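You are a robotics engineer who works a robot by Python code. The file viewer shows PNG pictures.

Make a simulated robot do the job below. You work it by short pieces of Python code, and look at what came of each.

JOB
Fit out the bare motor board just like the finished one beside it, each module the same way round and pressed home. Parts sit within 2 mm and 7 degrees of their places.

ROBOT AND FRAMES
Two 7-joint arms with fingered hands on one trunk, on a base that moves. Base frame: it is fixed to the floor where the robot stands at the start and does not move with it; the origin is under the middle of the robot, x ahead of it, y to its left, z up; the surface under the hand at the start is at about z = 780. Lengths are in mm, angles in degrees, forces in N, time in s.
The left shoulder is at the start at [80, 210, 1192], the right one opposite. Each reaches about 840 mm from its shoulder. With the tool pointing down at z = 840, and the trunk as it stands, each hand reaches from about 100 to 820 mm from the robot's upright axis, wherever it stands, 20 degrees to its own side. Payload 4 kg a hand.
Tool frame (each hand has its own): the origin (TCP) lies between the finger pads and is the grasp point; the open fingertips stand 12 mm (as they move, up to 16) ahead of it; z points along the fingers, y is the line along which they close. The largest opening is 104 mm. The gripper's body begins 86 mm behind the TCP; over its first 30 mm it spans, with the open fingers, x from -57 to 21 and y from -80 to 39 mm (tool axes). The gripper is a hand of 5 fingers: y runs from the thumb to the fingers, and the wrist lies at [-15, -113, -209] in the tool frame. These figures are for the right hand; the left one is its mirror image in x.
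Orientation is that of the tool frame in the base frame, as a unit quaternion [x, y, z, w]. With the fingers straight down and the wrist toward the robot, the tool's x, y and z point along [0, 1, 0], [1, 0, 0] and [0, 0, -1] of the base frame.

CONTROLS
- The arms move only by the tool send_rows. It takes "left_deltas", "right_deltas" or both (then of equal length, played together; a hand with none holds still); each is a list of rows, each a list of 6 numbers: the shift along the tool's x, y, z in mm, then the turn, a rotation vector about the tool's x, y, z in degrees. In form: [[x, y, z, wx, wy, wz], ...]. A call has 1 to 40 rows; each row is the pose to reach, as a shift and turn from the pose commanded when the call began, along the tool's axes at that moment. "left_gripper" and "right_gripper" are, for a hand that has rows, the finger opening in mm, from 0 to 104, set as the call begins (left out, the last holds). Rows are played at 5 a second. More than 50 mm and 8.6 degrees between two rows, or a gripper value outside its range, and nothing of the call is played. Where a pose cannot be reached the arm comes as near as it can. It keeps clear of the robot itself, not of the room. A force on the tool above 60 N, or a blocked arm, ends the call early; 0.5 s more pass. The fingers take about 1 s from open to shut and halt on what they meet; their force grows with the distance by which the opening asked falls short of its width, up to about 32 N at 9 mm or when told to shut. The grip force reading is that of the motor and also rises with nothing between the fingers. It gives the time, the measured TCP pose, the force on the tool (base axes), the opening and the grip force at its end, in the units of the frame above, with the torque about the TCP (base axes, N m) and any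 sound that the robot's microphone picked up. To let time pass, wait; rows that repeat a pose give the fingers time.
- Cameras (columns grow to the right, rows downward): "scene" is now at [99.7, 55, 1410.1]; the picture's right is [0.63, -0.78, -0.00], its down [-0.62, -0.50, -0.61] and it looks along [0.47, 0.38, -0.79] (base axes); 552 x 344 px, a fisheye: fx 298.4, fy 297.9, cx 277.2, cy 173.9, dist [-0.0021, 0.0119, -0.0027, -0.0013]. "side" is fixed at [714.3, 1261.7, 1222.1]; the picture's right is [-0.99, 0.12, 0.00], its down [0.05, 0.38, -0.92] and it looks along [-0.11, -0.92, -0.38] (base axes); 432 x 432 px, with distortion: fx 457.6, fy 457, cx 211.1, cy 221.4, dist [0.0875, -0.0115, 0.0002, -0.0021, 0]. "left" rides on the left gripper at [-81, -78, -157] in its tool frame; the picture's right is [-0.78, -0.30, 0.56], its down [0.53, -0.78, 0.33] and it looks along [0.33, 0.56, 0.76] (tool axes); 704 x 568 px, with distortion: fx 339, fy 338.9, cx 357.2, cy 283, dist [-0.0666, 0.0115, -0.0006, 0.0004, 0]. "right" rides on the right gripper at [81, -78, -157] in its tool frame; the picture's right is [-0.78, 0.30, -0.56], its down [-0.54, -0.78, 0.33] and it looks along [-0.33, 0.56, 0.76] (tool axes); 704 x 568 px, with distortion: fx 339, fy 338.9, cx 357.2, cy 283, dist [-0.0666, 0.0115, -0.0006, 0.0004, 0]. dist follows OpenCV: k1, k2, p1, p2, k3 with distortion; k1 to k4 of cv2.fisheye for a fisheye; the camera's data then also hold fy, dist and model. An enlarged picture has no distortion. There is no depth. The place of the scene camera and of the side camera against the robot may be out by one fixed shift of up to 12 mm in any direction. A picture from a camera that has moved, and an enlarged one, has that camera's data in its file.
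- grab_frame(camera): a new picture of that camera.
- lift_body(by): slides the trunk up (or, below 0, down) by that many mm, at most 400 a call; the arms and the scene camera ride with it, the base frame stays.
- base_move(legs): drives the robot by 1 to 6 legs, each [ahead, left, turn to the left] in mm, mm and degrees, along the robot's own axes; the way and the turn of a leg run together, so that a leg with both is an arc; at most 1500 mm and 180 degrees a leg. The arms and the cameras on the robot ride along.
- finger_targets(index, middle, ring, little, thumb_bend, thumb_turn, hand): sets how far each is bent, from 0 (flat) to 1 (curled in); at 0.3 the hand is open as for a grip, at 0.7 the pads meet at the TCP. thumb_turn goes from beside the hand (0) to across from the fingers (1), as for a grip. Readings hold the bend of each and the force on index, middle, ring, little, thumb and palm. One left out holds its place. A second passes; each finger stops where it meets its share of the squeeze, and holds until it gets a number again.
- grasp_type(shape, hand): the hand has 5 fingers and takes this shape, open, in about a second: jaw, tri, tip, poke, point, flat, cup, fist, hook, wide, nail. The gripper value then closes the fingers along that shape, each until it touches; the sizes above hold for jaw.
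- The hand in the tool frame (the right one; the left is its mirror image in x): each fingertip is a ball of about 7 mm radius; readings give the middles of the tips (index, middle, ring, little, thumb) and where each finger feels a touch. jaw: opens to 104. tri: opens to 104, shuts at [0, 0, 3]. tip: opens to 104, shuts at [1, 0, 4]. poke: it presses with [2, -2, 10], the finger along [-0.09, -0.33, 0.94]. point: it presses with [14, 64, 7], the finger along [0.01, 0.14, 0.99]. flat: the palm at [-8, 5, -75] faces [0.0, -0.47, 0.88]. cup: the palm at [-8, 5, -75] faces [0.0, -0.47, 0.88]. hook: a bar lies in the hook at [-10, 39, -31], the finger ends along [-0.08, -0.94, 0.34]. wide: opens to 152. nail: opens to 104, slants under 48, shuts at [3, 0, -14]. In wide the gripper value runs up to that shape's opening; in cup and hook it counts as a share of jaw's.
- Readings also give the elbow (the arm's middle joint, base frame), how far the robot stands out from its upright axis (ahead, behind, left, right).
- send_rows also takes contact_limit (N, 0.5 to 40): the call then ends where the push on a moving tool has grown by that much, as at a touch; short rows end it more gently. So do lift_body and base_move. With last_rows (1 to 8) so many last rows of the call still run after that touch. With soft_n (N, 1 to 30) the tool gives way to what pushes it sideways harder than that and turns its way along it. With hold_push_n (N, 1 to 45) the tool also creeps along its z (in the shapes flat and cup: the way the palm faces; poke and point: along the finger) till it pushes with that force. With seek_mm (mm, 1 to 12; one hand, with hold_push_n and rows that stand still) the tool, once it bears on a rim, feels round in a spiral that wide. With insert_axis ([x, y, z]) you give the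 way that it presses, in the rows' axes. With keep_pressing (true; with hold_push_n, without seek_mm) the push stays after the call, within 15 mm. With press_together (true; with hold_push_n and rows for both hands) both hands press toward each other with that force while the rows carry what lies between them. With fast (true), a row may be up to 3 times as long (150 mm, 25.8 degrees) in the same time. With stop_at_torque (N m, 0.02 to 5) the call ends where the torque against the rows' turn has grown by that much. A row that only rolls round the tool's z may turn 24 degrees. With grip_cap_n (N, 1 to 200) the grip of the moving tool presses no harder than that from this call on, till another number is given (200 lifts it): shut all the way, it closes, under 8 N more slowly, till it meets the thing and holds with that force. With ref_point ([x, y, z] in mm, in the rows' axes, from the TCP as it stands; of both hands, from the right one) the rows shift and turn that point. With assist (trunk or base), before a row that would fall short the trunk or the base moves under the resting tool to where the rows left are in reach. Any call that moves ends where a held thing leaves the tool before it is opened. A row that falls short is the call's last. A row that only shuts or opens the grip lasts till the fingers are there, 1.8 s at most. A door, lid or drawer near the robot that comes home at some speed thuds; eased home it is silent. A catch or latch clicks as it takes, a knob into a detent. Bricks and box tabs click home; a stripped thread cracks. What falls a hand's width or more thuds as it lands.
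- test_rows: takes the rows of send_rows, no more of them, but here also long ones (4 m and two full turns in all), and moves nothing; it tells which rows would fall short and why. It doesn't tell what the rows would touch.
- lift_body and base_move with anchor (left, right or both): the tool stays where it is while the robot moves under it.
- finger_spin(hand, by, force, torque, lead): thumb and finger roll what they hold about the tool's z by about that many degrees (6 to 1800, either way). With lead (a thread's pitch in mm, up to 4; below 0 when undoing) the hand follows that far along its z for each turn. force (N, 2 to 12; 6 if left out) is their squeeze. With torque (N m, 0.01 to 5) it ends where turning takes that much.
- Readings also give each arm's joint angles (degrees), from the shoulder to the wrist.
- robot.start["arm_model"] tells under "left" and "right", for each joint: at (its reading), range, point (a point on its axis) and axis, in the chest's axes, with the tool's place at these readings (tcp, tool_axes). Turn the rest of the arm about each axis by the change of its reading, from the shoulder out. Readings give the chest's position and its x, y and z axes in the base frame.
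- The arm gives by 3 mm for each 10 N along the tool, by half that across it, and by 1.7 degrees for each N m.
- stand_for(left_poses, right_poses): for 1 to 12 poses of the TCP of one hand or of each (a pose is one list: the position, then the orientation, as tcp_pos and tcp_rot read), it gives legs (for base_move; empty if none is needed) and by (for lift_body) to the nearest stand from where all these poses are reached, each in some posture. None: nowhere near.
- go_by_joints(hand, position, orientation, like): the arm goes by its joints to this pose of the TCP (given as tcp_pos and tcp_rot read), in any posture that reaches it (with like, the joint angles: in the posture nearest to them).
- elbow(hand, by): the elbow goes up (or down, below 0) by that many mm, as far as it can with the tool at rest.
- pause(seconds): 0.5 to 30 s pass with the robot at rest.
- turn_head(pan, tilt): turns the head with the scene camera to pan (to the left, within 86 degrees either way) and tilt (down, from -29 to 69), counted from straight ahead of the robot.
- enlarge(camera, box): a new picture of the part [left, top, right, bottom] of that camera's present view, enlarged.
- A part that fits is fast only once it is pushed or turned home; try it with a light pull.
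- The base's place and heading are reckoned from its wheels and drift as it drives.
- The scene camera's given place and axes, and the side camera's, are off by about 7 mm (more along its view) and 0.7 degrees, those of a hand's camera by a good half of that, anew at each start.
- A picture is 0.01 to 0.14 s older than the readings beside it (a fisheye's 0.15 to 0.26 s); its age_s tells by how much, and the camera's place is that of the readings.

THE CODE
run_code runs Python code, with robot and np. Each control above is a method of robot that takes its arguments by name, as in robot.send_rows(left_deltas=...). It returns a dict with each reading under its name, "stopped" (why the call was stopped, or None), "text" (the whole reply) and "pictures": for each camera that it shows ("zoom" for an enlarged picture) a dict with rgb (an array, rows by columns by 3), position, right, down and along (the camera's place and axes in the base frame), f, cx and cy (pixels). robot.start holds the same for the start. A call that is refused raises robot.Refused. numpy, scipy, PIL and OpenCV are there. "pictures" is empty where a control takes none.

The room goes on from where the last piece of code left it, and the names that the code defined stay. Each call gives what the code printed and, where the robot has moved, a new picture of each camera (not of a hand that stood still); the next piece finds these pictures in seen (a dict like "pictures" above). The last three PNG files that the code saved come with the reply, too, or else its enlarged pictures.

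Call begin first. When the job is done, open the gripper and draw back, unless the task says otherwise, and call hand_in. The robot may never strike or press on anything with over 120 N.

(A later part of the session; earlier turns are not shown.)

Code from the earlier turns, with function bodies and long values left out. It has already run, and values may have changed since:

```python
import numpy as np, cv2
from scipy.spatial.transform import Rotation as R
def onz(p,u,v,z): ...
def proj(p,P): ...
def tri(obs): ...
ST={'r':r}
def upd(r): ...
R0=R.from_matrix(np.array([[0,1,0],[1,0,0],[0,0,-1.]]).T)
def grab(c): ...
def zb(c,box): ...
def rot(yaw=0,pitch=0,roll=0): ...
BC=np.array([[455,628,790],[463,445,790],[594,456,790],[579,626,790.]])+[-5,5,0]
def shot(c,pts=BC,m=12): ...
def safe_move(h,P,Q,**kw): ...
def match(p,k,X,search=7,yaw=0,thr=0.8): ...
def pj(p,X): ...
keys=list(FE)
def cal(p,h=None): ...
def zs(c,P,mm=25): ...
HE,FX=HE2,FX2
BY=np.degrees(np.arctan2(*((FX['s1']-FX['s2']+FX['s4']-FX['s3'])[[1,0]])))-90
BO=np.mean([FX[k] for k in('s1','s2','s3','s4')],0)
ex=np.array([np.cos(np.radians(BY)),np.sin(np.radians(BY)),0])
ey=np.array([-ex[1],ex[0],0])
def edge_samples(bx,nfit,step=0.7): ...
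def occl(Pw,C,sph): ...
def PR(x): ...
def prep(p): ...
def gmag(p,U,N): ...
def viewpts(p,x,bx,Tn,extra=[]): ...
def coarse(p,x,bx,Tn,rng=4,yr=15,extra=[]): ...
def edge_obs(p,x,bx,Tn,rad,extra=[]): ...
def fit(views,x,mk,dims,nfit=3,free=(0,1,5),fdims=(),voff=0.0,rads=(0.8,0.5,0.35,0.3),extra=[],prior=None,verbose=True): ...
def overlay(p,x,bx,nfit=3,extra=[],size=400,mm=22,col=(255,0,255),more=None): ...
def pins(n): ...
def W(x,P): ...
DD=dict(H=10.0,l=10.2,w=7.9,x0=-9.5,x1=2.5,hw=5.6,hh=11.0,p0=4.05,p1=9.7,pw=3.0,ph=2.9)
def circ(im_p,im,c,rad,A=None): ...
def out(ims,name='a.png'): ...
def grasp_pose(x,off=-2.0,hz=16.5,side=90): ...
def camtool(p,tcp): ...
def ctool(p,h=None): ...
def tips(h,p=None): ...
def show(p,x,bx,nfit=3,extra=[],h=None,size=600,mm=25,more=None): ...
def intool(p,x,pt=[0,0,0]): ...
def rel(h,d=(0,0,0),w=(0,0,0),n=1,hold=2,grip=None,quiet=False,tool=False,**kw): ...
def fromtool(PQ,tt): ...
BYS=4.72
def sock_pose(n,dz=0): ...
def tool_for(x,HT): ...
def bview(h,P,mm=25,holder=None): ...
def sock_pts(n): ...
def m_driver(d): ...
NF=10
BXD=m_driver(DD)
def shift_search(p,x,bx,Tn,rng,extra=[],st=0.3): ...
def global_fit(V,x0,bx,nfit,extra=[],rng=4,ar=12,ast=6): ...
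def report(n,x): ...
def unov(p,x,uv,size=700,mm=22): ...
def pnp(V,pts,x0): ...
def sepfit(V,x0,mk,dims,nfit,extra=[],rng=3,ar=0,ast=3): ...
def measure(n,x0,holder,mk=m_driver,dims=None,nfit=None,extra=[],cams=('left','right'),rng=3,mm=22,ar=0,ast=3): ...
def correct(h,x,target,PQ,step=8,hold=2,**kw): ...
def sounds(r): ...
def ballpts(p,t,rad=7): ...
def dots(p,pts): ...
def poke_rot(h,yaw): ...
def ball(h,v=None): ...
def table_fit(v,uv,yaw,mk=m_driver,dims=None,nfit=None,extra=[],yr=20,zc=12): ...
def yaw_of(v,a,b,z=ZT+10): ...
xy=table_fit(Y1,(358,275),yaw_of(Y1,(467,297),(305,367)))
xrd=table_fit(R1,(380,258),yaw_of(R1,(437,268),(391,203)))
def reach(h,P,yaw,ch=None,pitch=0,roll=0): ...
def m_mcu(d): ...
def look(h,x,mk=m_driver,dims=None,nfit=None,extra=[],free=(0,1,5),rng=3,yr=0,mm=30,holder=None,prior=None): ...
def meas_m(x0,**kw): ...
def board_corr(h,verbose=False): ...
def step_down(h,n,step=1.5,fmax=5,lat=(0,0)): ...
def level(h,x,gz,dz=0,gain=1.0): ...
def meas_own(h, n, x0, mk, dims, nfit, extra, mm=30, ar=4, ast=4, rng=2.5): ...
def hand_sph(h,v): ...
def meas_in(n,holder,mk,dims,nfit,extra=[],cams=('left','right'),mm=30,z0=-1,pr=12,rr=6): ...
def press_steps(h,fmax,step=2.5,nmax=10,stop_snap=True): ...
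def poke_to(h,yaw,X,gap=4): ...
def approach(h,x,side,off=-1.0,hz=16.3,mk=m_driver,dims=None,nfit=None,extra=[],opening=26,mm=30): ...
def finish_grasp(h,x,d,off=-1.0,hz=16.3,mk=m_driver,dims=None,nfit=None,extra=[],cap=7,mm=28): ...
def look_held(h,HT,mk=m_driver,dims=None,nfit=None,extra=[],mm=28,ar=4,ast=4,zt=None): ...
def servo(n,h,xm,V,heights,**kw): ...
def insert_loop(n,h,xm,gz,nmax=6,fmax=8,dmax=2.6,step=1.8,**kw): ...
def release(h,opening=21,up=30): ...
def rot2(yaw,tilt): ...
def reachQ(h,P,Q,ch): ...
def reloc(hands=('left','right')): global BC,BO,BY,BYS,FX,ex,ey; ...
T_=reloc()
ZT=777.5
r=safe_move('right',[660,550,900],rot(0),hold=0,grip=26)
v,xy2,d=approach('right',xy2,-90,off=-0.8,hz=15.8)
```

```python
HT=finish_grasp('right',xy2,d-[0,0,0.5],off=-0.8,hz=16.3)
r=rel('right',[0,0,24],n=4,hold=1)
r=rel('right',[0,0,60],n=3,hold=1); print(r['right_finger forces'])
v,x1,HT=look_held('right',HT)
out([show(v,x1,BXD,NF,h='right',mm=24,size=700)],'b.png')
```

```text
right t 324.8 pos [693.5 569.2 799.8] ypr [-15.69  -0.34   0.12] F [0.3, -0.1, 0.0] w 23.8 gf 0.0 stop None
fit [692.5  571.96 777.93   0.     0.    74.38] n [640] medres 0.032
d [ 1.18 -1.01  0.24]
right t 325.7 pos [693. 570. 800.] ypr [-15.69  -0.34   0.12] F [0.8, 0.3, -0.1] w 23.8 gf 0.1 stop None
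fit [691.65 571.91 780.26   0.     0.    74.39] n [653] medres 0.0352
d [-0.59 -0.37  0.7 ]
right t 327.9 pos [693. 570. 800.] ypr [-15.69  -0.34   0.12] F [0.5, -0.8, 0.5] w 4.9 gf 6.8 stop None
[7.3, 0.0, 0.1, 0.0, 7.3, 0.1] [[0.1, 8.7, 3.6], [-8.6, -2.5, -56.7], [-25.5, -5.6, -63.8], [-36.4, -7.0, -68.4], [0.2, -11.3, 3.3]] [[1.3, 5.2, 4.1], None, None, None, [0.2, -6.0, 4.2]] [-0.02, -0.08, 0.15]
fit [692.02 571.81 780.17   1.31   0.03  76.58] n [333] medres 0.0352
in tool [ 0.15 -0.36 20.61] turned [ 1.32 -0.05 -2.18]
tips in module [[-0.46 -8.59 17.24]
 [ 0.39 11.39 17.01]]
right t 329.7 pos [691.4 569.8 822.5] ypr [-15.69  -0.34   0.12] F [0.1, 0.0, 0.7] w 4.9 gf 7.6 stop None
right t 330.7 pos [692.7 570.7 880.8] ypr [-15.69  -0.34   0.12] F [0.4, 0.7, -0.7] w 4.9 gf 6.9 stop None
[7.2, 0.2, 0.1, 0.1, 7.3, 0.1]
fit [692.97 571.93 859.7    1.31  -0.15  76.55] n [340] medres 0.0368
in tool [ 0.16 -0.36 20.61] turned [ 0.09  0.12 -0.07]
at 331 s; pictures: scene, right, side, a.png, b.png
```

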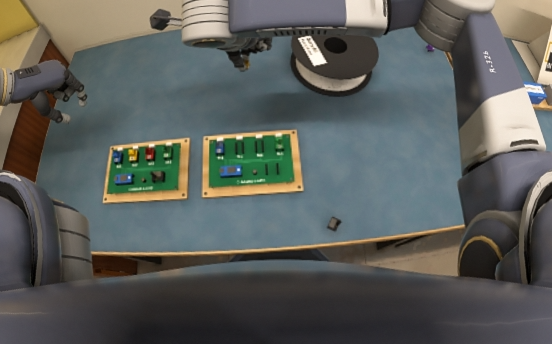

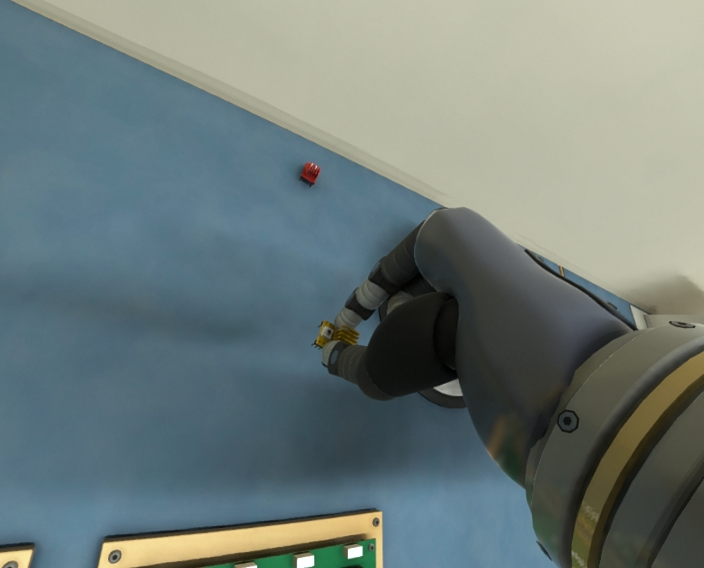

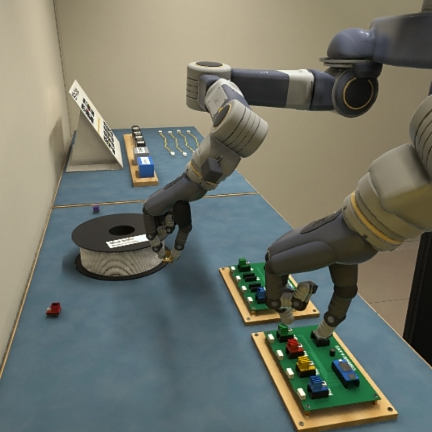

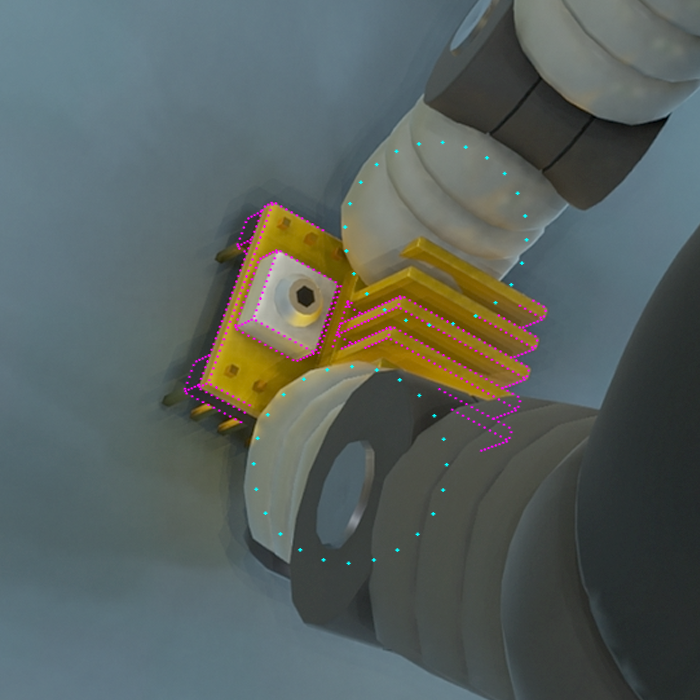

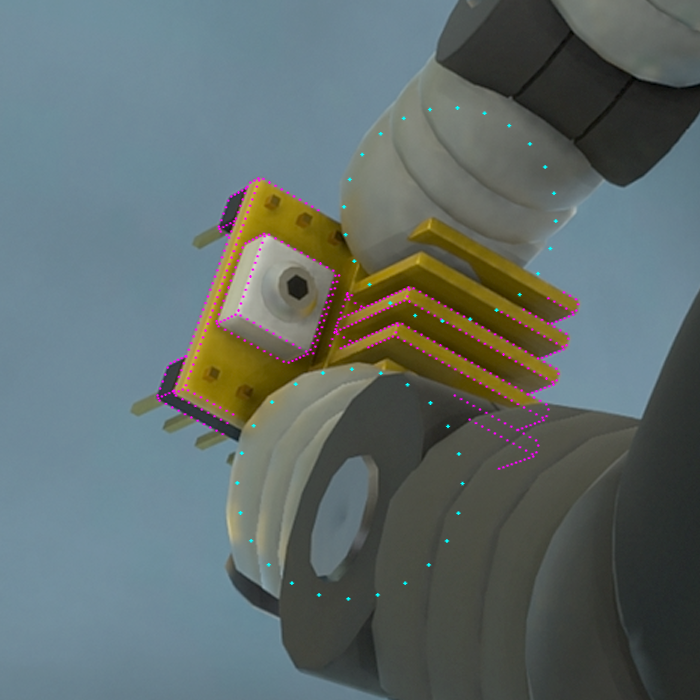

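```python
P,Q=tool_for(sock_pose('yellow',16),HT); print(P,(Q*R0.inv()).as_euler('zyx',degrees=True))
r=safe_move('right',[620,570,890],rot(40),step=25,astep=5,hold=0)
r=safe_move('right',P+[0,0,30],Q,step=20,astep=5,hold=0); print(r['right_joint angles'],r['right_elbow'])
r=safe_move('left',[525,765,890],rot(-45)); print(r['left_joint angles'],r['left_elbow'])
r=safe_move('right',P,Q,step=10,hold=3)
v,x1,HT=look_held('right',HT)
xm,V=measure('yellow',x1,'right',rng=4)
HT=intool(V[1],xm); print(HT[0]); t,M=PR(xm); print('tips in module',(tips('right',V[1])[[0,4]]-t)@M)
```

```text
[539.36 576.61 845.61] [92.41  0.25  1.61]
right t 333.6 pos [619.  569.9 892.3] ypr [39.59  0.06  0.41] F [0.4, -0.8, -0.5] w 4.2 gf 7.6 stop None
right t 336.1 pos [540.4 576.  875.2] ypr [92.63  0.49  1.25] F [-0.9, -0.4, -0.2] w 3.5 gf 6.9 stop None
[22.6, 86.3, -93.1, 107.0, 92.0, -50.1, -10.0] [551.9, 156.7, 1090.4]
left t 337.5 pos [525.  767.9 888.4] ypr [-44.57   0.21  -0.09] F [-0.2, 0.8, 0.0] w 24.4 gf 0.0 stop None
[104.2, 79.6, -86.6, 127.8, 98.4, -65.0, -24.4] [189.9, 987.3, 1049.6]
right t 338.8 pos [537.7 575.6 845.4] ypr [92.63  0.14  1.26] F [-0.1, 0.3, 0.1] w 4.5 gf 7.0 stop None
fit [ 537.89  577.33  824.23    1.31   -0.1  -174.96] n [390] medres 0.0376
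in tool [ 0.38 -0.44 20.61] turned [ 0.99  0.13 -0.1 ]
left board ['M1', 'M2', 'M3', 'M4', 'Cob', 'AX', 's1', 's3', 'w3'] dx [ 0.33 -1.95  0.15  0.04  0.07 -0.05] res 0.54
right board ['M1', 'M2', 'M3', 'M4', 'Cob', 'AX', 's2', 's3', 's4', 'w3'] dx [-0.04  0.95 -1.05 -0.07  0.05 -0.02] res 0.24
tri err [0.05 0.05] rot spread [-0.23  0.01 -0.17]
offset (a,b,z) [-1.81 -1.96 17.7 ] rot [-1.61 -0.07  0.15]
[ 1.33 -1.47 18.59]
tips in module [[ -0.63 -10.6   15.24]
 [ -1.8   11.67  14.82]]
at 339 s; pictures: scene, right, left, side, a.png
```

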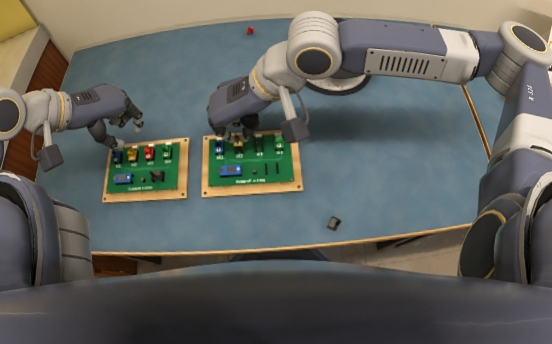

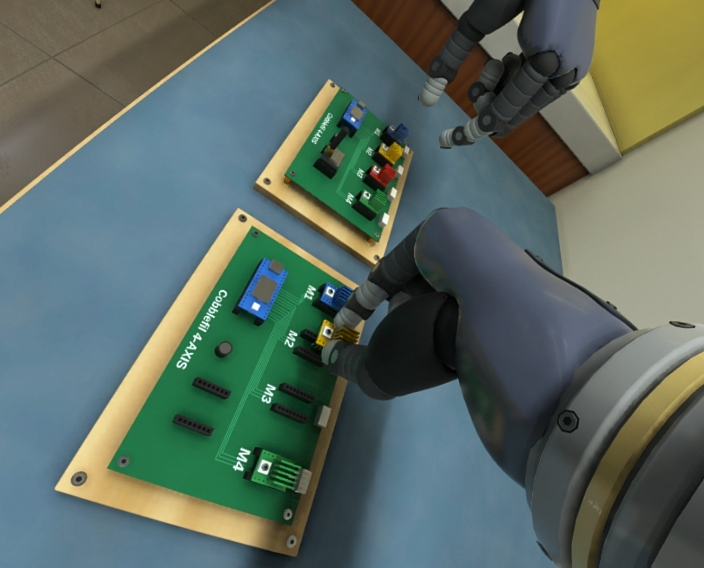

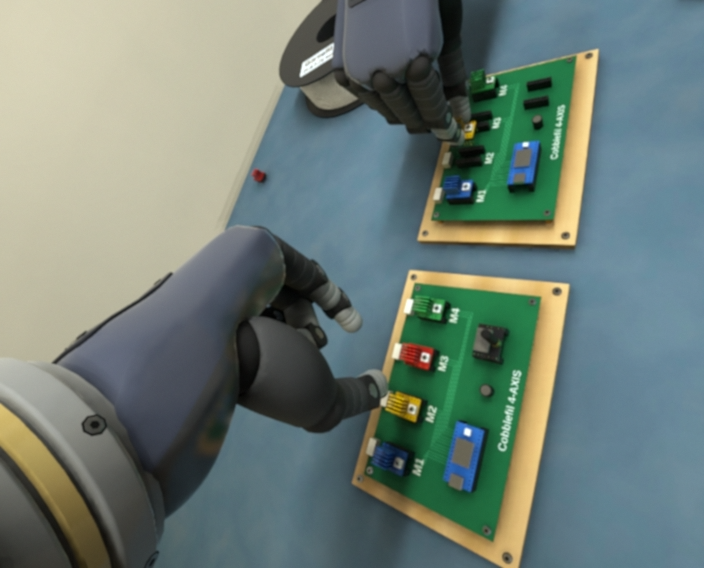

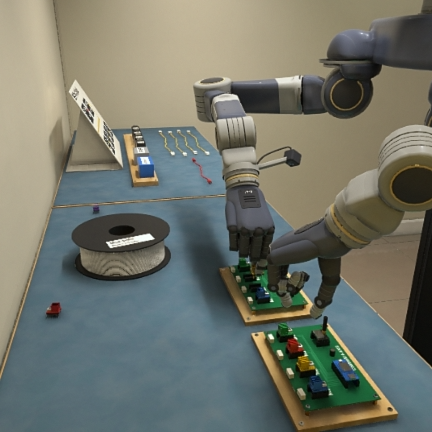

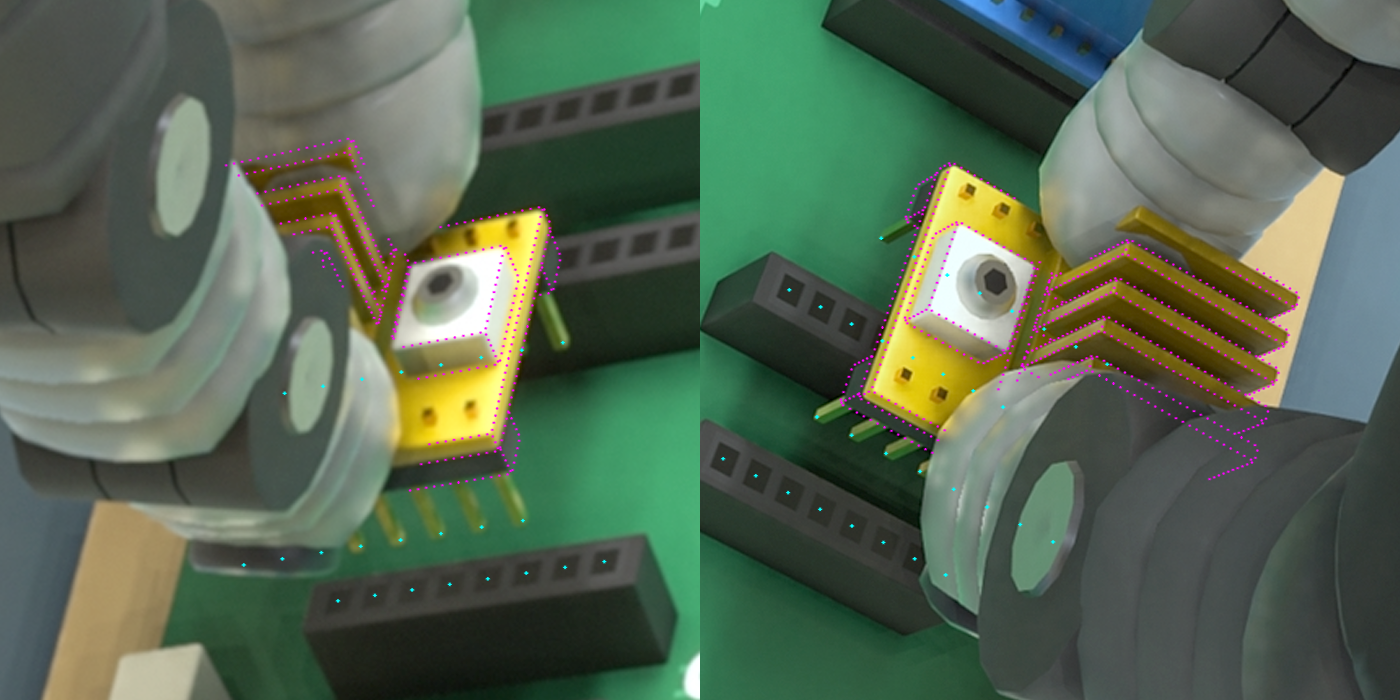

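```python
xm,V=servo('yellow','right',xm,V,(6,2))
```

```text
right t 340.1 pos [540.3 575.8 835. ] ypr [92.17  0.29  2.98] F [-0.1, 0.0, -0.1] w 4.5 gf 7.5 stop None
left board ['M1', 'M2', 'M3', 'M4', 'Cob', 'AX', 's1', 's3', 'w3'] dx [ 0.33 -1.94  0.16  0.04  0.07 -0.05] res 0.55
right board ['M1', 'M2', 'M3', 'M4', 'Cob', 'AX', 's2', 's3', 's4', 'w3'] dx [-0.06 -0.29  1.52  0.01 -0.   -0.07] res 0.23
tri err [0.07 0.07] rot spread [-0.3 -0.1 -0.1]
offset (a,b,z) [ 0.29 -0.28  7.1 ] rot [ 0.21 -0.08 -0.29]
right t 341.2 pos [540.3 578.6 829. ] ypr [92.63  0.3   2.86] F [0.0, -0.5, 0.9] w 4.5 gf 7.1 stop None
left board ['M1', 'M2', 'M3', 'M4', 'Cob', 'AX', 's1', 'w3'] dx [ 0.49 -1.94  0.11  0.04  0.05 -0.05] res 0.28
right board ['M1', 'M2', 'M3', 'M4', 'Cob', 'AX', 's2', 's3', 's4', 'w3'] dx [ 0.01  0.21  1.23  0.07 -0.03 -0.1 ] res 0.32
tri err [0.09 0.09] rot spread [-0.18 -0.12  0.04]
offset (a,b,z) [ 0.16 -0.07  0.98] rot [-0.37 -0.26  0.41]
at 341 s; pictures: scene, right, side, a.png
```

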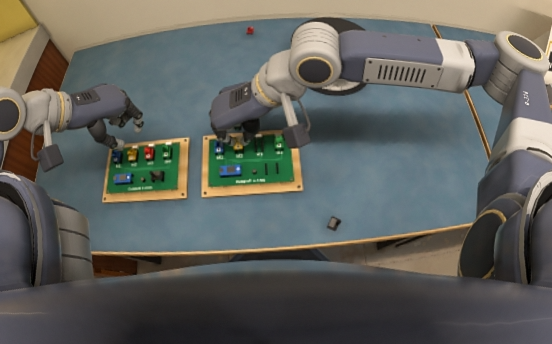

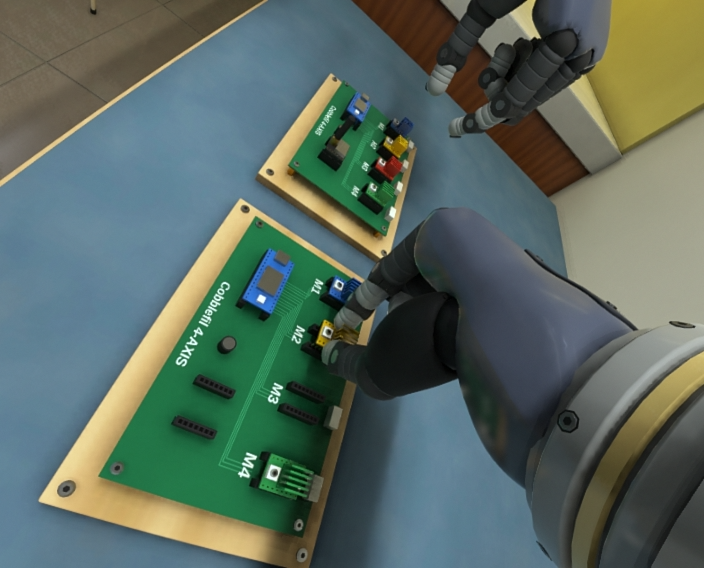

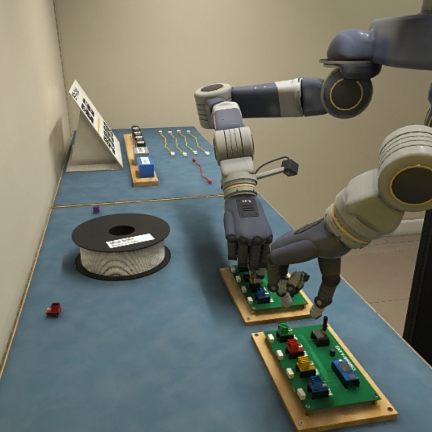

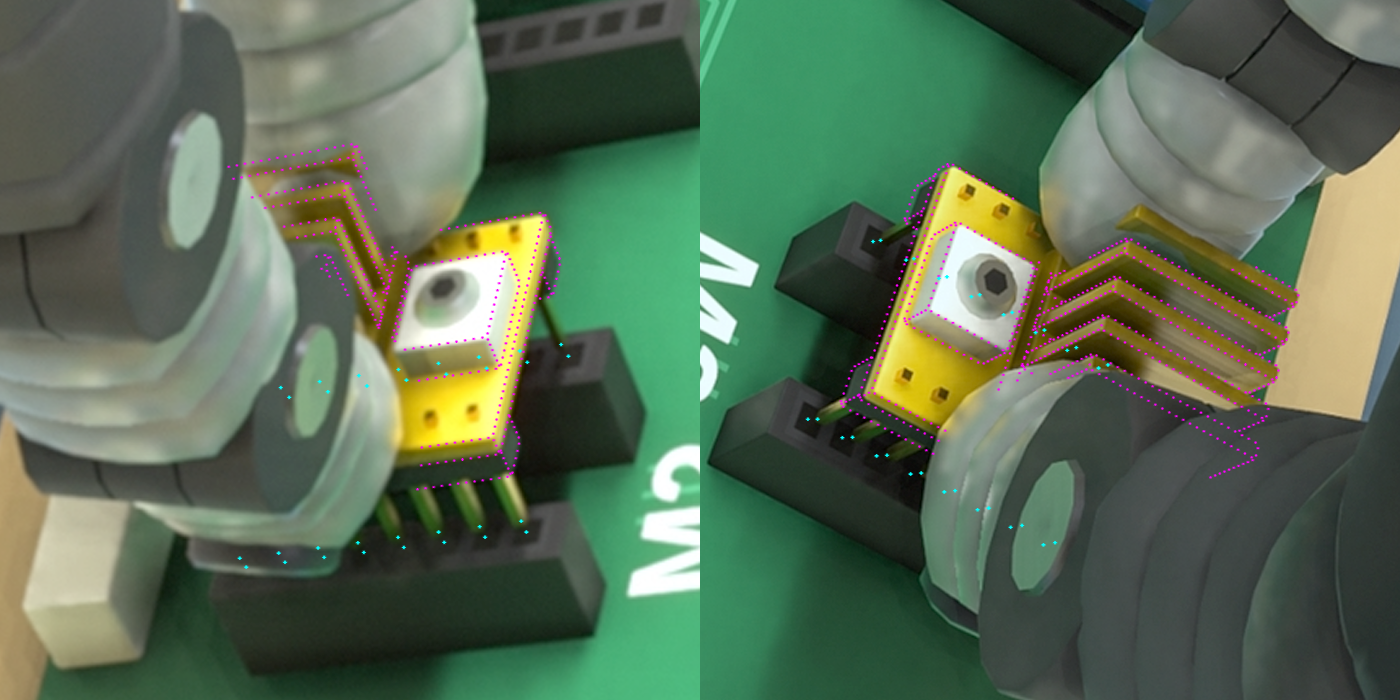

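```python
xm,V,f=insert_loop('yellow','right',xm,14.5,nmax=11,fmax=14.5,dmax=5.5)
```

```text
lat [-0.08 -0.03] F [ 0.32 -1.88  1.67] [] None
offset (a,b,z) [ 0.02 -0.05  0.16] rot [-1.24  0.1   0.45]
lat [-0.04 -0.22] F [-0.12 -0.29  2.77] [] None
offset (a,b,z) [-0.02 -0.07 -0.74] rot [ 0.13 -0.56  0.41]
lat [0.12 0.08] F [ 0.33 -0.4   5.77] [] None
offset (a,b,z) [ 0.   -0.05 -1.37] rot [0.24 0.06 0.01]
lat [-0.02  0.09] F [ 0.65 -1.02  7.53] [] None
offset (a,b,z) [-0.01 -0.04 -2.32] rot [ 0.01 -0.35 -1.29]
lat [0.07 0.03] F [ 0.79 -1.8   9.54] [] None
offset (a,b,z) [-0.11 -0.06 -2.92] rot [-0.14  0.49 -1.35]
lat [-0.02  0.03] F [ 0.98 -2.5  11.77] [] None
offset (a,b,z) [-0.12 -0.   -3.54] rot [-1.8   2.07 -0.96]
lat [-0.32 -0.35] F [ 0.33 -2.28  9.16] ['heard: snap'] None
offset (a,b,z) [-0.21 -0.07 -5.61] rot [-1.79  2.51 -0.45]
tips in module [[ -0.36 -10.21  13.15]
 [ -1.26  11.66  12.79]]
at 349 s; pictures: scene, right, side, a.png
```

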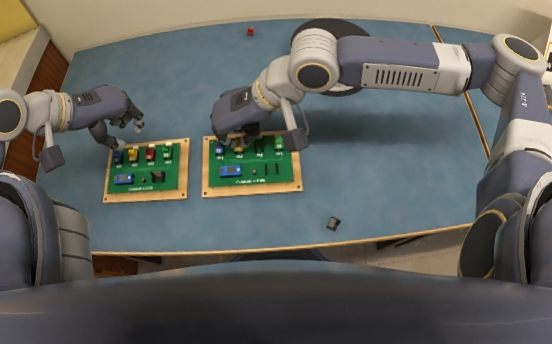

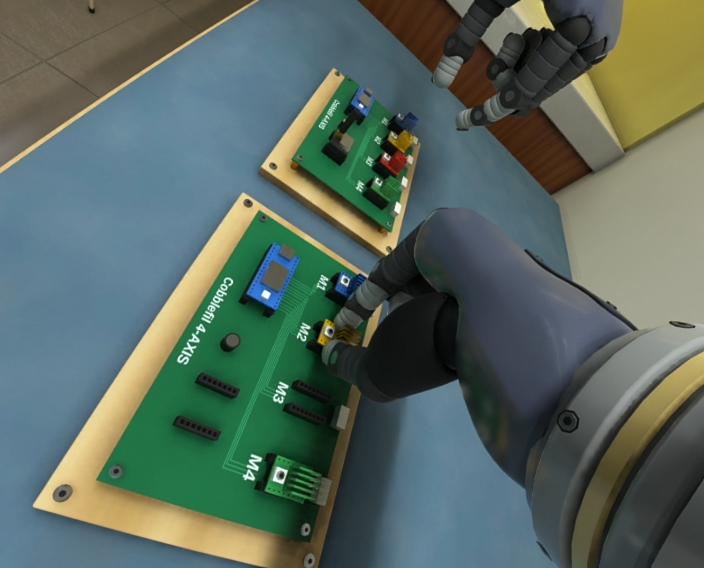

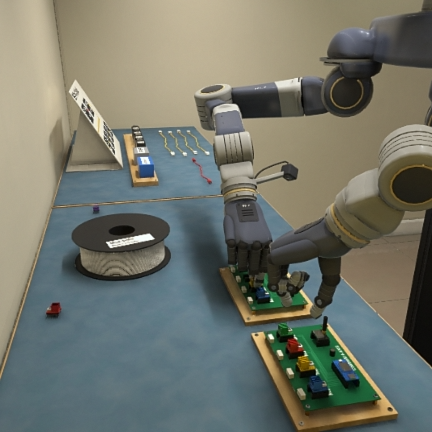

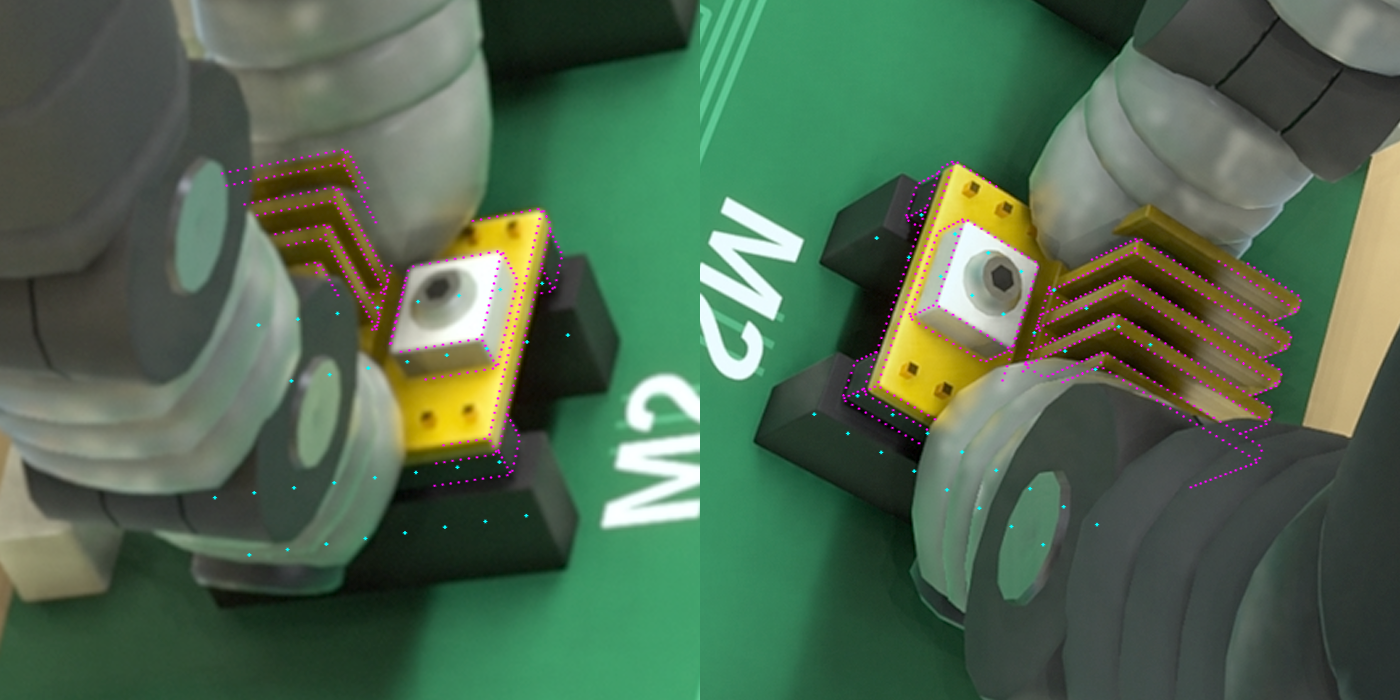

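```python
r=rel('right',-0.6*ex-0.6*ey+[0,0,-2.5],n=2,hold=3); print(r['right_mean force'],sounds(r))
xm,V=measure('yellow',sock_pose('yellow',-6),'right',rng=2,ar=3)
release('right',opening=20)
xm,V=measure('yellow',sock_pose('yellow',-6.2),'right',rng=2,ar=3)
```

```text
right t 350.2 pos [540.8 578.2 820. ] ypr [92.29  0.18  3.21] F [1.6, -2.4, 12.2] w 6.9 gf 7.0 stop None
[1.79, -1.61, 12.04] []
left board ['M1', 'M2', 'M3', 'M4', 'Cob', 'AX', 's1', 'w3'] dx [-0.21 -0.68  0.2  -0.02  0.1  -0.03] res 0.27
right board ['M1', 'M2', 'M3', 'M4', 'Cob', 'AX', 's2', 's3', 's4', 'w3'] dx [ 0.45  0.73 -0.95  0.01  0.06 -0.01] res 0.3
tri err [0.05 0.05] rot spread [-0.01 -0.12  0.11]
offset (a,b,z) [-0.14 -0.07 -6.23] rot [-1.01  0.2  -0.48]
[0.51, -1.01, 8.15]
[1.09, -0.29, 3.98]
[2.04, 0.24, 1.92]
right t 354.7 pos [538.7 577.1 818.9] ypr [92.63  0.3   2.86] F [-1.0, 0.0, -1.2] w 20.8 gf 0.1 stop None
[]
right t 356.1 pos [540.5 576.3 851.3] ypr [92.63  0.3   2.86] F [-0.2, -0.1, 0.1] w 20.8 gf 0.0 stop None
[]
left board ['M1', 'M2', 'M3', 'M4', 'Cob', 'AX', 's1', 's4', 'w3'] dx [-0.22 -0.61  0.28 -0.01  0.1  -0.03] res 0.54
right board ['M1', 'M2', 'M3', 'M4', 'Cob', 'AX', 's2', 's3', 's4', 'w3'] dx [-0.09 -0.57 -0.38  0.04  0.03 -0.02] res 0.3
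tri err [0.09 0.09] rot spread [-0.17 -0.02  0.2 ]
offset (a,b,z) [-0.05 -0.08 -6.18] rot [-1.2   0.02 -0.18]
at 356 s; pictures: scene, right, side, a.png
```

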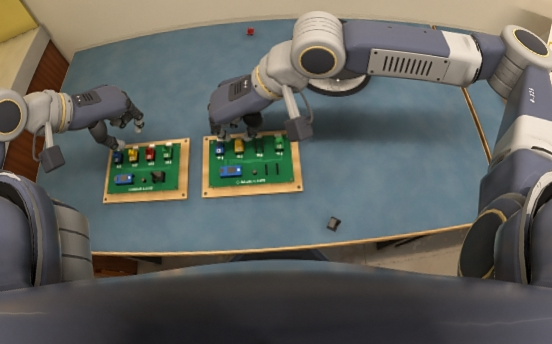

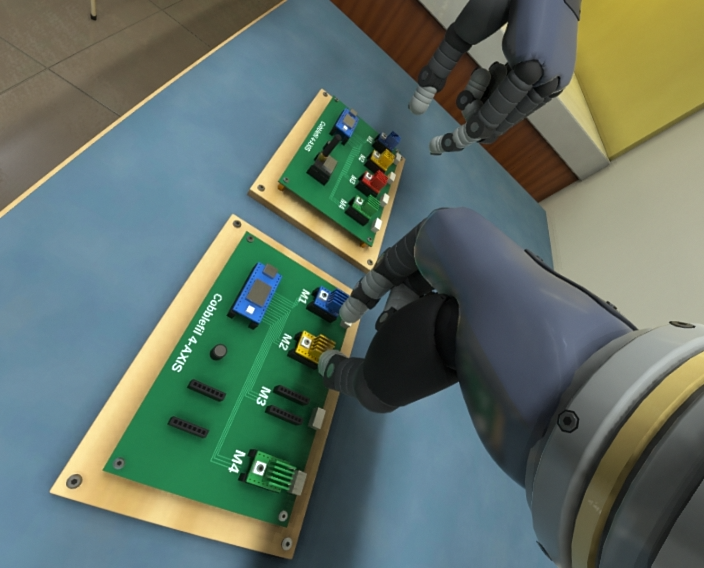

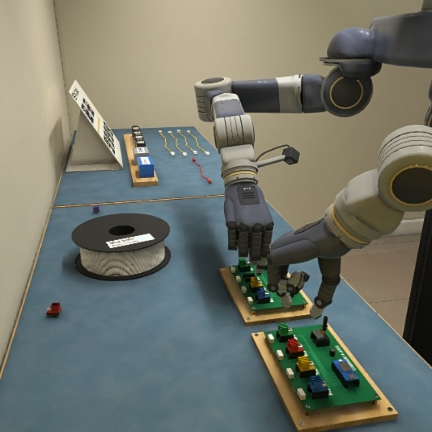

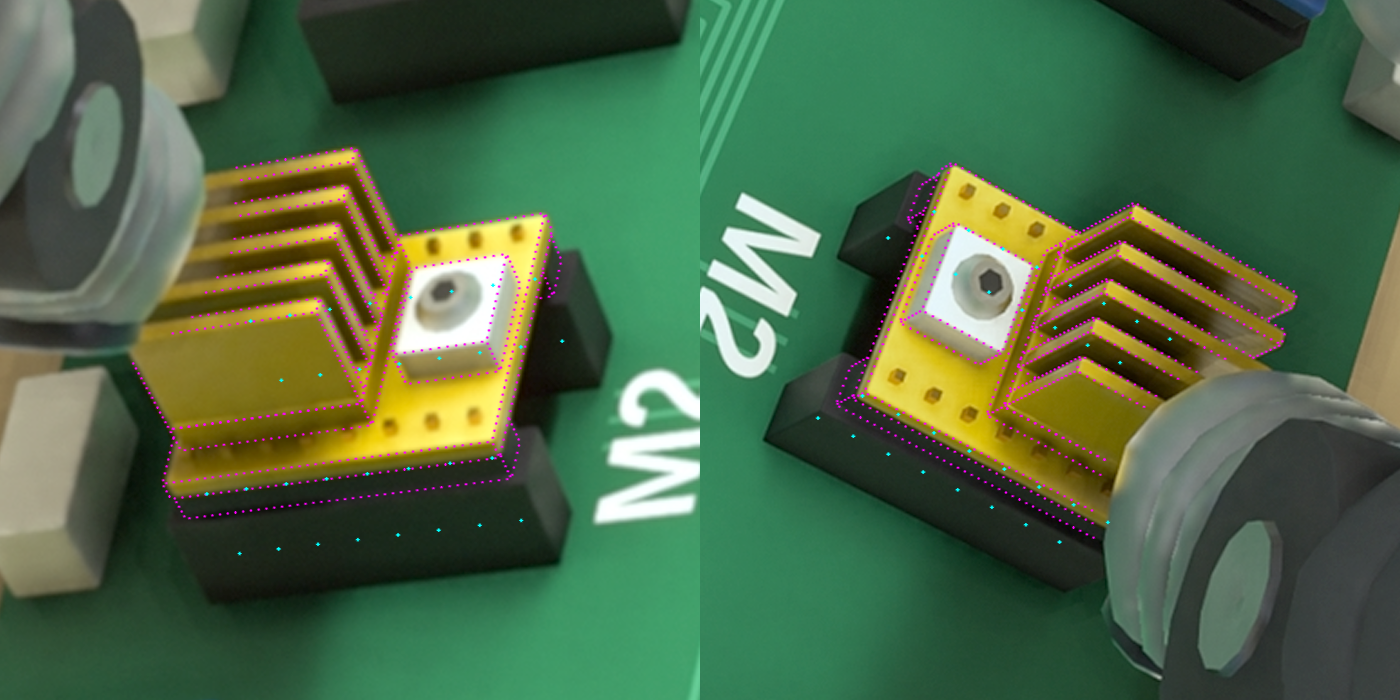

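```python
r=rel('right',[0,0,50],n=2,hold=0)
r=safe_move('right',[580,330,940],rot(45),hold=0)
xrd2=np.r_[T_(xrd[:3]),0,0,xrd[5]]; xrd2[2]=ZT
Qr=rot2(xrd2[5]-90,25); cr=W(xrd2,[-1.5,0,16.3]); Pr=cr-Qr.apply([0,0,3.6]); print(Pr)
r=safe_move('left',[680,680,920],rot2(-65,10),hold=0,grip=26); print(r['left_joint angles'])
r=safe_move('left',Pr+[-60,0,50],Qr,hold=2,step=25); print(r['left_joint angles'],r['left_elbow'])
v,xr1=look('left',xrd2,rng=5,free=(0,1,5))
out([show(v,xr1,BXD,NF,h='left',mm=30,size=700)])
g=cal(grab('left'),'left'); print(proj(g,[[945,579,777],[948,540,777]]))
```

```text
right t 356.9 pos [538.7 576.7 900.6] ypr [92.63  0.3   2.86] F [-0.6, -0.8, 0.4] w 20.8 gf 0.0 stop None
right t 359.1 pos [580.9 330.1 941.5] ypr [44.72 -0.18  0.42] F [-0.8, -0.2, -0.9] w 20.8 gf 0.0 stop None
[887.85 576.9  797.06]
left t 360.7 pos [680.7 676.3 921.8] ypr [-64.48  -9.12   4.43] F [-0.6, -0.3, 0.7] w 24.4 gf 0.0 stop None
[61.8, 84.7, -81.0, 104.5, 94.0, -62.5, -27.6]
left t 363.5 pos [824.1 580.2 846.7] ypr [-97.01 -24.7   -3.06] F [0.3, -0.5, -0.4] w 24.4 gf 0.0 stop None
[31.2, 74.0, -79.1, 65.4, 99.0, -58.3, -80.6] [513.9, 872.7, 1024.2]
fit [890.31 576.43 777.5    0.     0.    -6.48] n [63] medres 0.0368
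[[362.13 424.51]
 [346.23 388.1 ]]
at 364 s; pictures: scene, right, left, side, a.png
```

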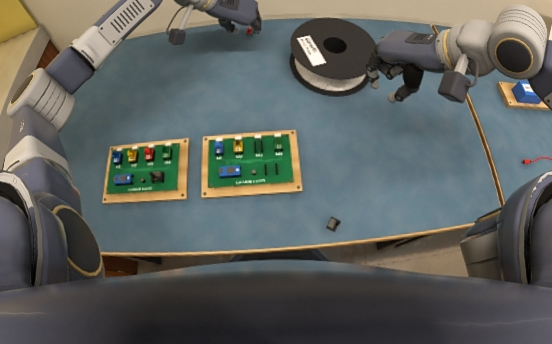

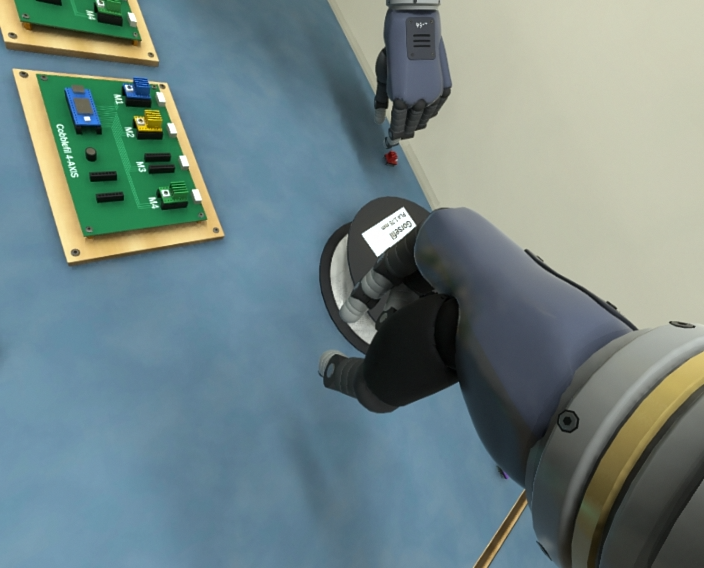

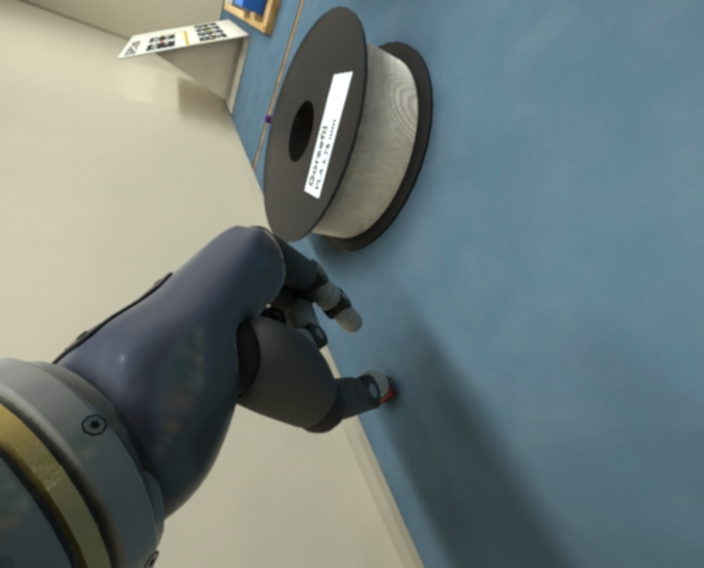

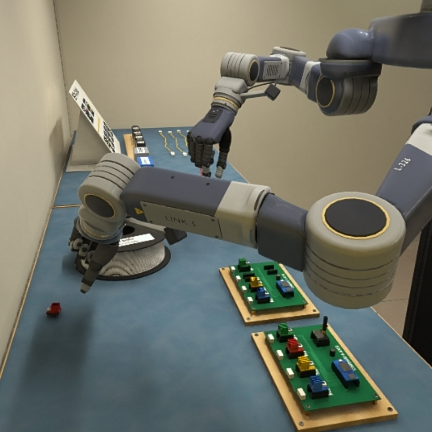

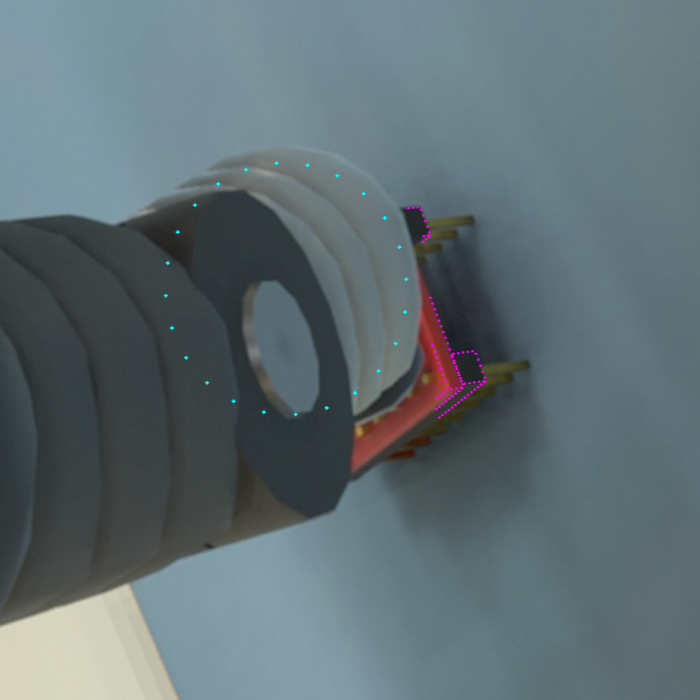

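```python
r=safe_move('left',Pr-Qr.apply([0,0,18]),Qr,hold=2,step=10,contact_limit=4); print(r['left_joint angles'],r['left_elbow'])
v,xr1=look('left',xr1,rng=4,free=(0,1,5))
xz,_,_=fit([v],xr1,m_driver,DD,nfit=NF,free=(0,1,2,5),rads=(0.4,0.3,0.3))
print(intool(v,xr1,[-1.5,0,16.3])[0],intool(v,xz,[-1.5,0,16.3])[0])
vs=zb('side',[0,250,100,350]); vr=zs('right',xr1[:3]+[0,0,20],60)
xrr,_=coarse(vr,xr1,BXD,edge_samples(BXD,NF,1.2),5,0); print(xrr, tri([(v,*pj(v,W(xr1,[0,0,12]))[0]),(vr,*pj(vr,W(xrr,[0,0,12]))[0])]))
out([show(v,xr1,BXD,NF,h='left',mm=30,size=570),cv2.resize(vs['rgb'],(570,570)),vr['rgb']])
```

```text
left t 366.7 pos [882.1 577.2 813.7] ypr [-97.53 -25.04  -3.2 ] F [1.7, 0.2, -0.2] w 24.4 gf 0.0 stop None
[19.1, 73.3, -74.5, 42.0, 103.1, -59.7, -95.5] [541.5, 826.1, 1016.4]
fit [891.43 574.98 777.5    0.     0.    -6.27] n [647] medres 0.0616
fit [889.77 576.16 779.16   0.     0.    -6.56] n [647] medres 0.0424
[-1.88  1.92 23.09] [-2.79  0.93 20.83]
[891.83 579.18 777.5    0.     0.    -6.27] (array([888.39, 577.03, 792.22]), [0.13089675453854388, 0.1308967545383354])
at 367 s; pictures: scene, left, side, a.png
```

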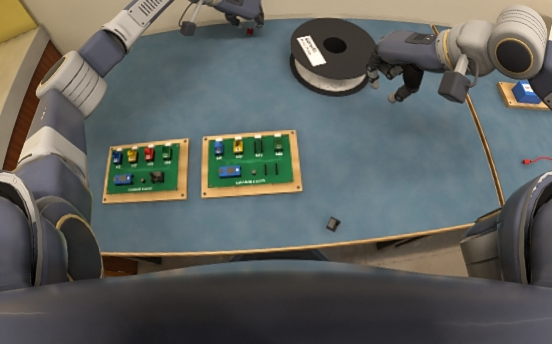

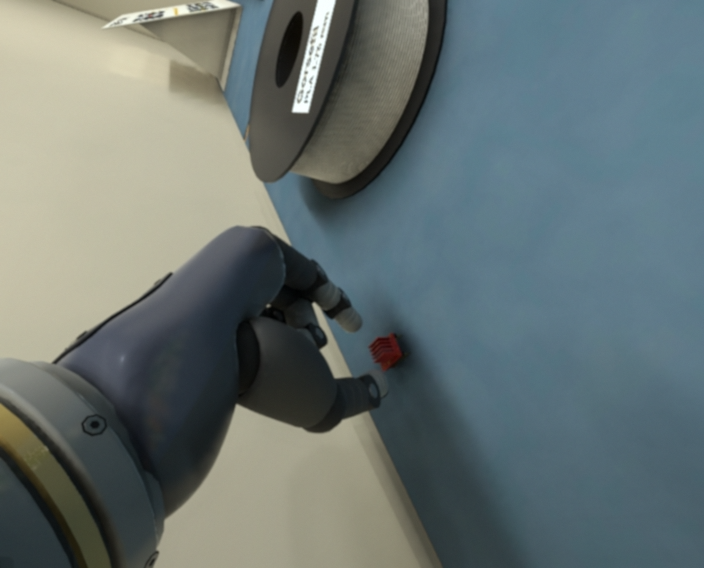

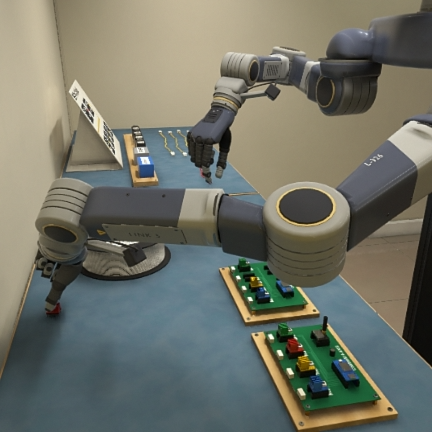

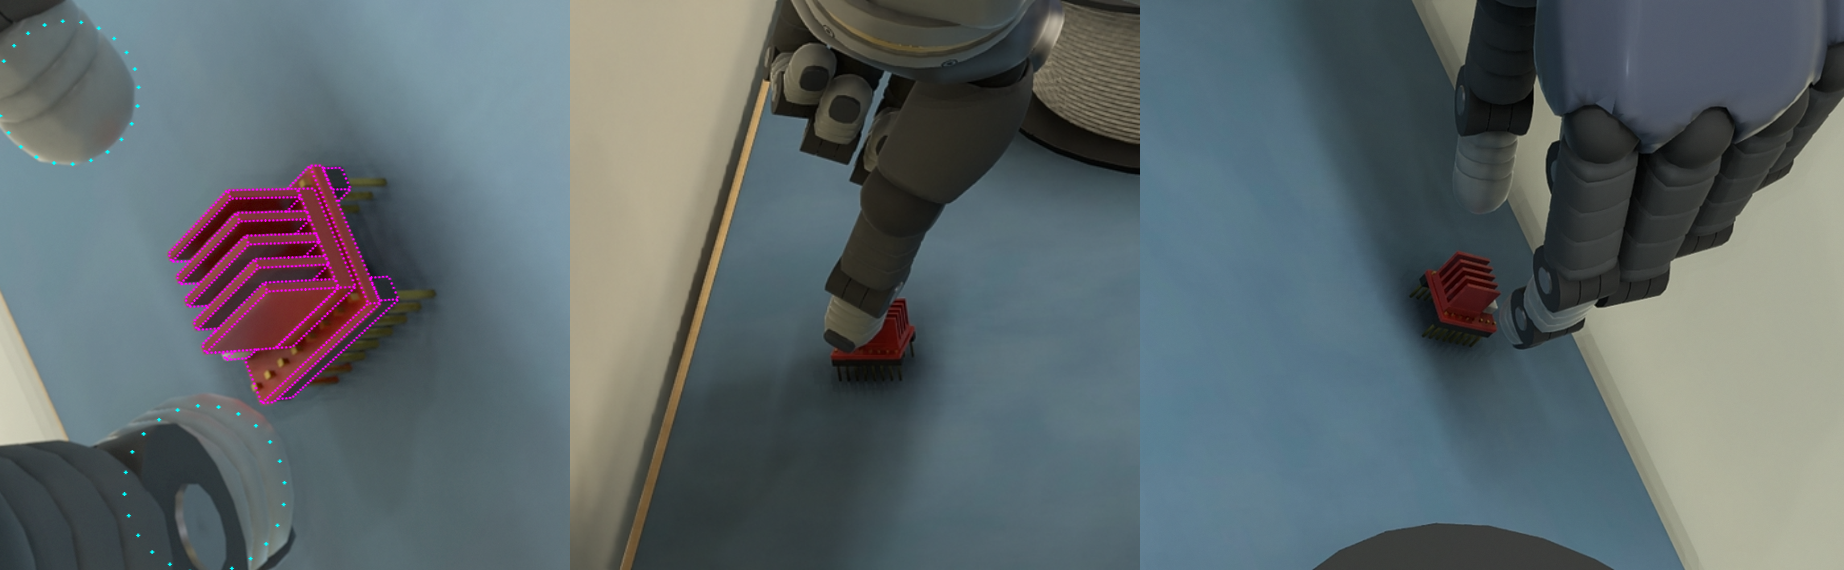

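```python
d=intool(v,xz,[-2.5,0,16.3])[0]-[0,-0.3,3.6]; print(d)
r=rel('left',d*[1,1,0.5],tool=True,n=3,contact_limit=3)
HT=finish_grasp('left',xz,d*[0,0,0.5],off=-2.5,hz=16.3,cap=6)
r=rel('left',[-6,0,24],n=4,hold=1)
r=rel('left',[-70,10,40],n=4,hold=1); print(r['left_finger forces'])
v,x1,HT=look_held('left',HT)
out([show(v,x1,BXD,NF,h='left',mm=24,size=700)],'b.png')
```

```text
[-3.69  1.23 16.8 ]
left t 367.9 pos [881.2 575.8 806.1] ypr [-97.52 -24.93  -3.19] F [0.3, 0.1, -0.3] w 24.4 gf 0.0 stop None
left t 369.4 pos [886.4 575.5 797.4] ypr [-97.52 -24.93  -3.19] F [0.6, 0.3, 0.4] w 24.4 gf 0.1 stop None
fit [888.97 575.03 778.48   0.     0.    -6.55] n [645] medres 0.0424
d [-1.08  0.69 -0.08]
left t 370.3 pos [885.7 574.7 797.5] ypr [-97.75 -25.15  -3.14] F [0.3, 1.0, 1.0] w 24.4 gf 0.0 stop None
fit [889.5  576.1  778.72   0.     0.    -6.42] n [630] medres 0.041600000000000005
d [-0.43  0.03  0.34]
left t 372.3 pos [885.5 574.5 798. ] ypr [-97.65 -25.04  -3.23] F [-0.7, 1.0, 1.3] w 5.5 gf 3.4 stop None
[3.7, 0.1, 0.1, 0.0, 3.4, 0.1] [[-1.0, 10.0, 4.3], [8.7, -2.5, -54.3], [24.9, -7.3, -60.8], [36.0, -7.4, -66.8], [-0.3, -12.9, 2.7]] [[-1.3, 5.2, 6.5], None, None, None, [-0.8, -6.3, 5.6]] [0.02, -0.09, 0.44]
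fit [888.5  574.77 779.18   1.92   0.15  -7.06] n [437] medres 0.031200000000000002
in tool [-5.73  0.94 19.46] turned [ 1.49 -0.16  1.4 ]
tips in module [[-2.19 -8.51 16.03]
 [-2.36 14.43 16.97]]
left t 373.6 pos [880.4 575.7 820.6] ypr [-97.75 -25.15  -3.14] F [0.7, -1.4, -0.1] w 5.6 gf 2.7 stop None
left t 374.8 pos [811.2 584.9 862.9] ypr [-97.63 -25.16  -3.12] F [-0.1, 0.1, -0.1] w 7.0 gf 2.3 stop None
[3.4, 0.0, 0.1, 0.0, 3.0, 0.1]
fit [811.81 586.66 843.4    4.25  -0.2   -5.36] n [461] medres 0.045599999999999995
in tool [-5.84  0.48 19.41] turned [ 2.79  0.27 -0.53]
at 375 s; pictures: scene, left, side, a.png, b.png
```

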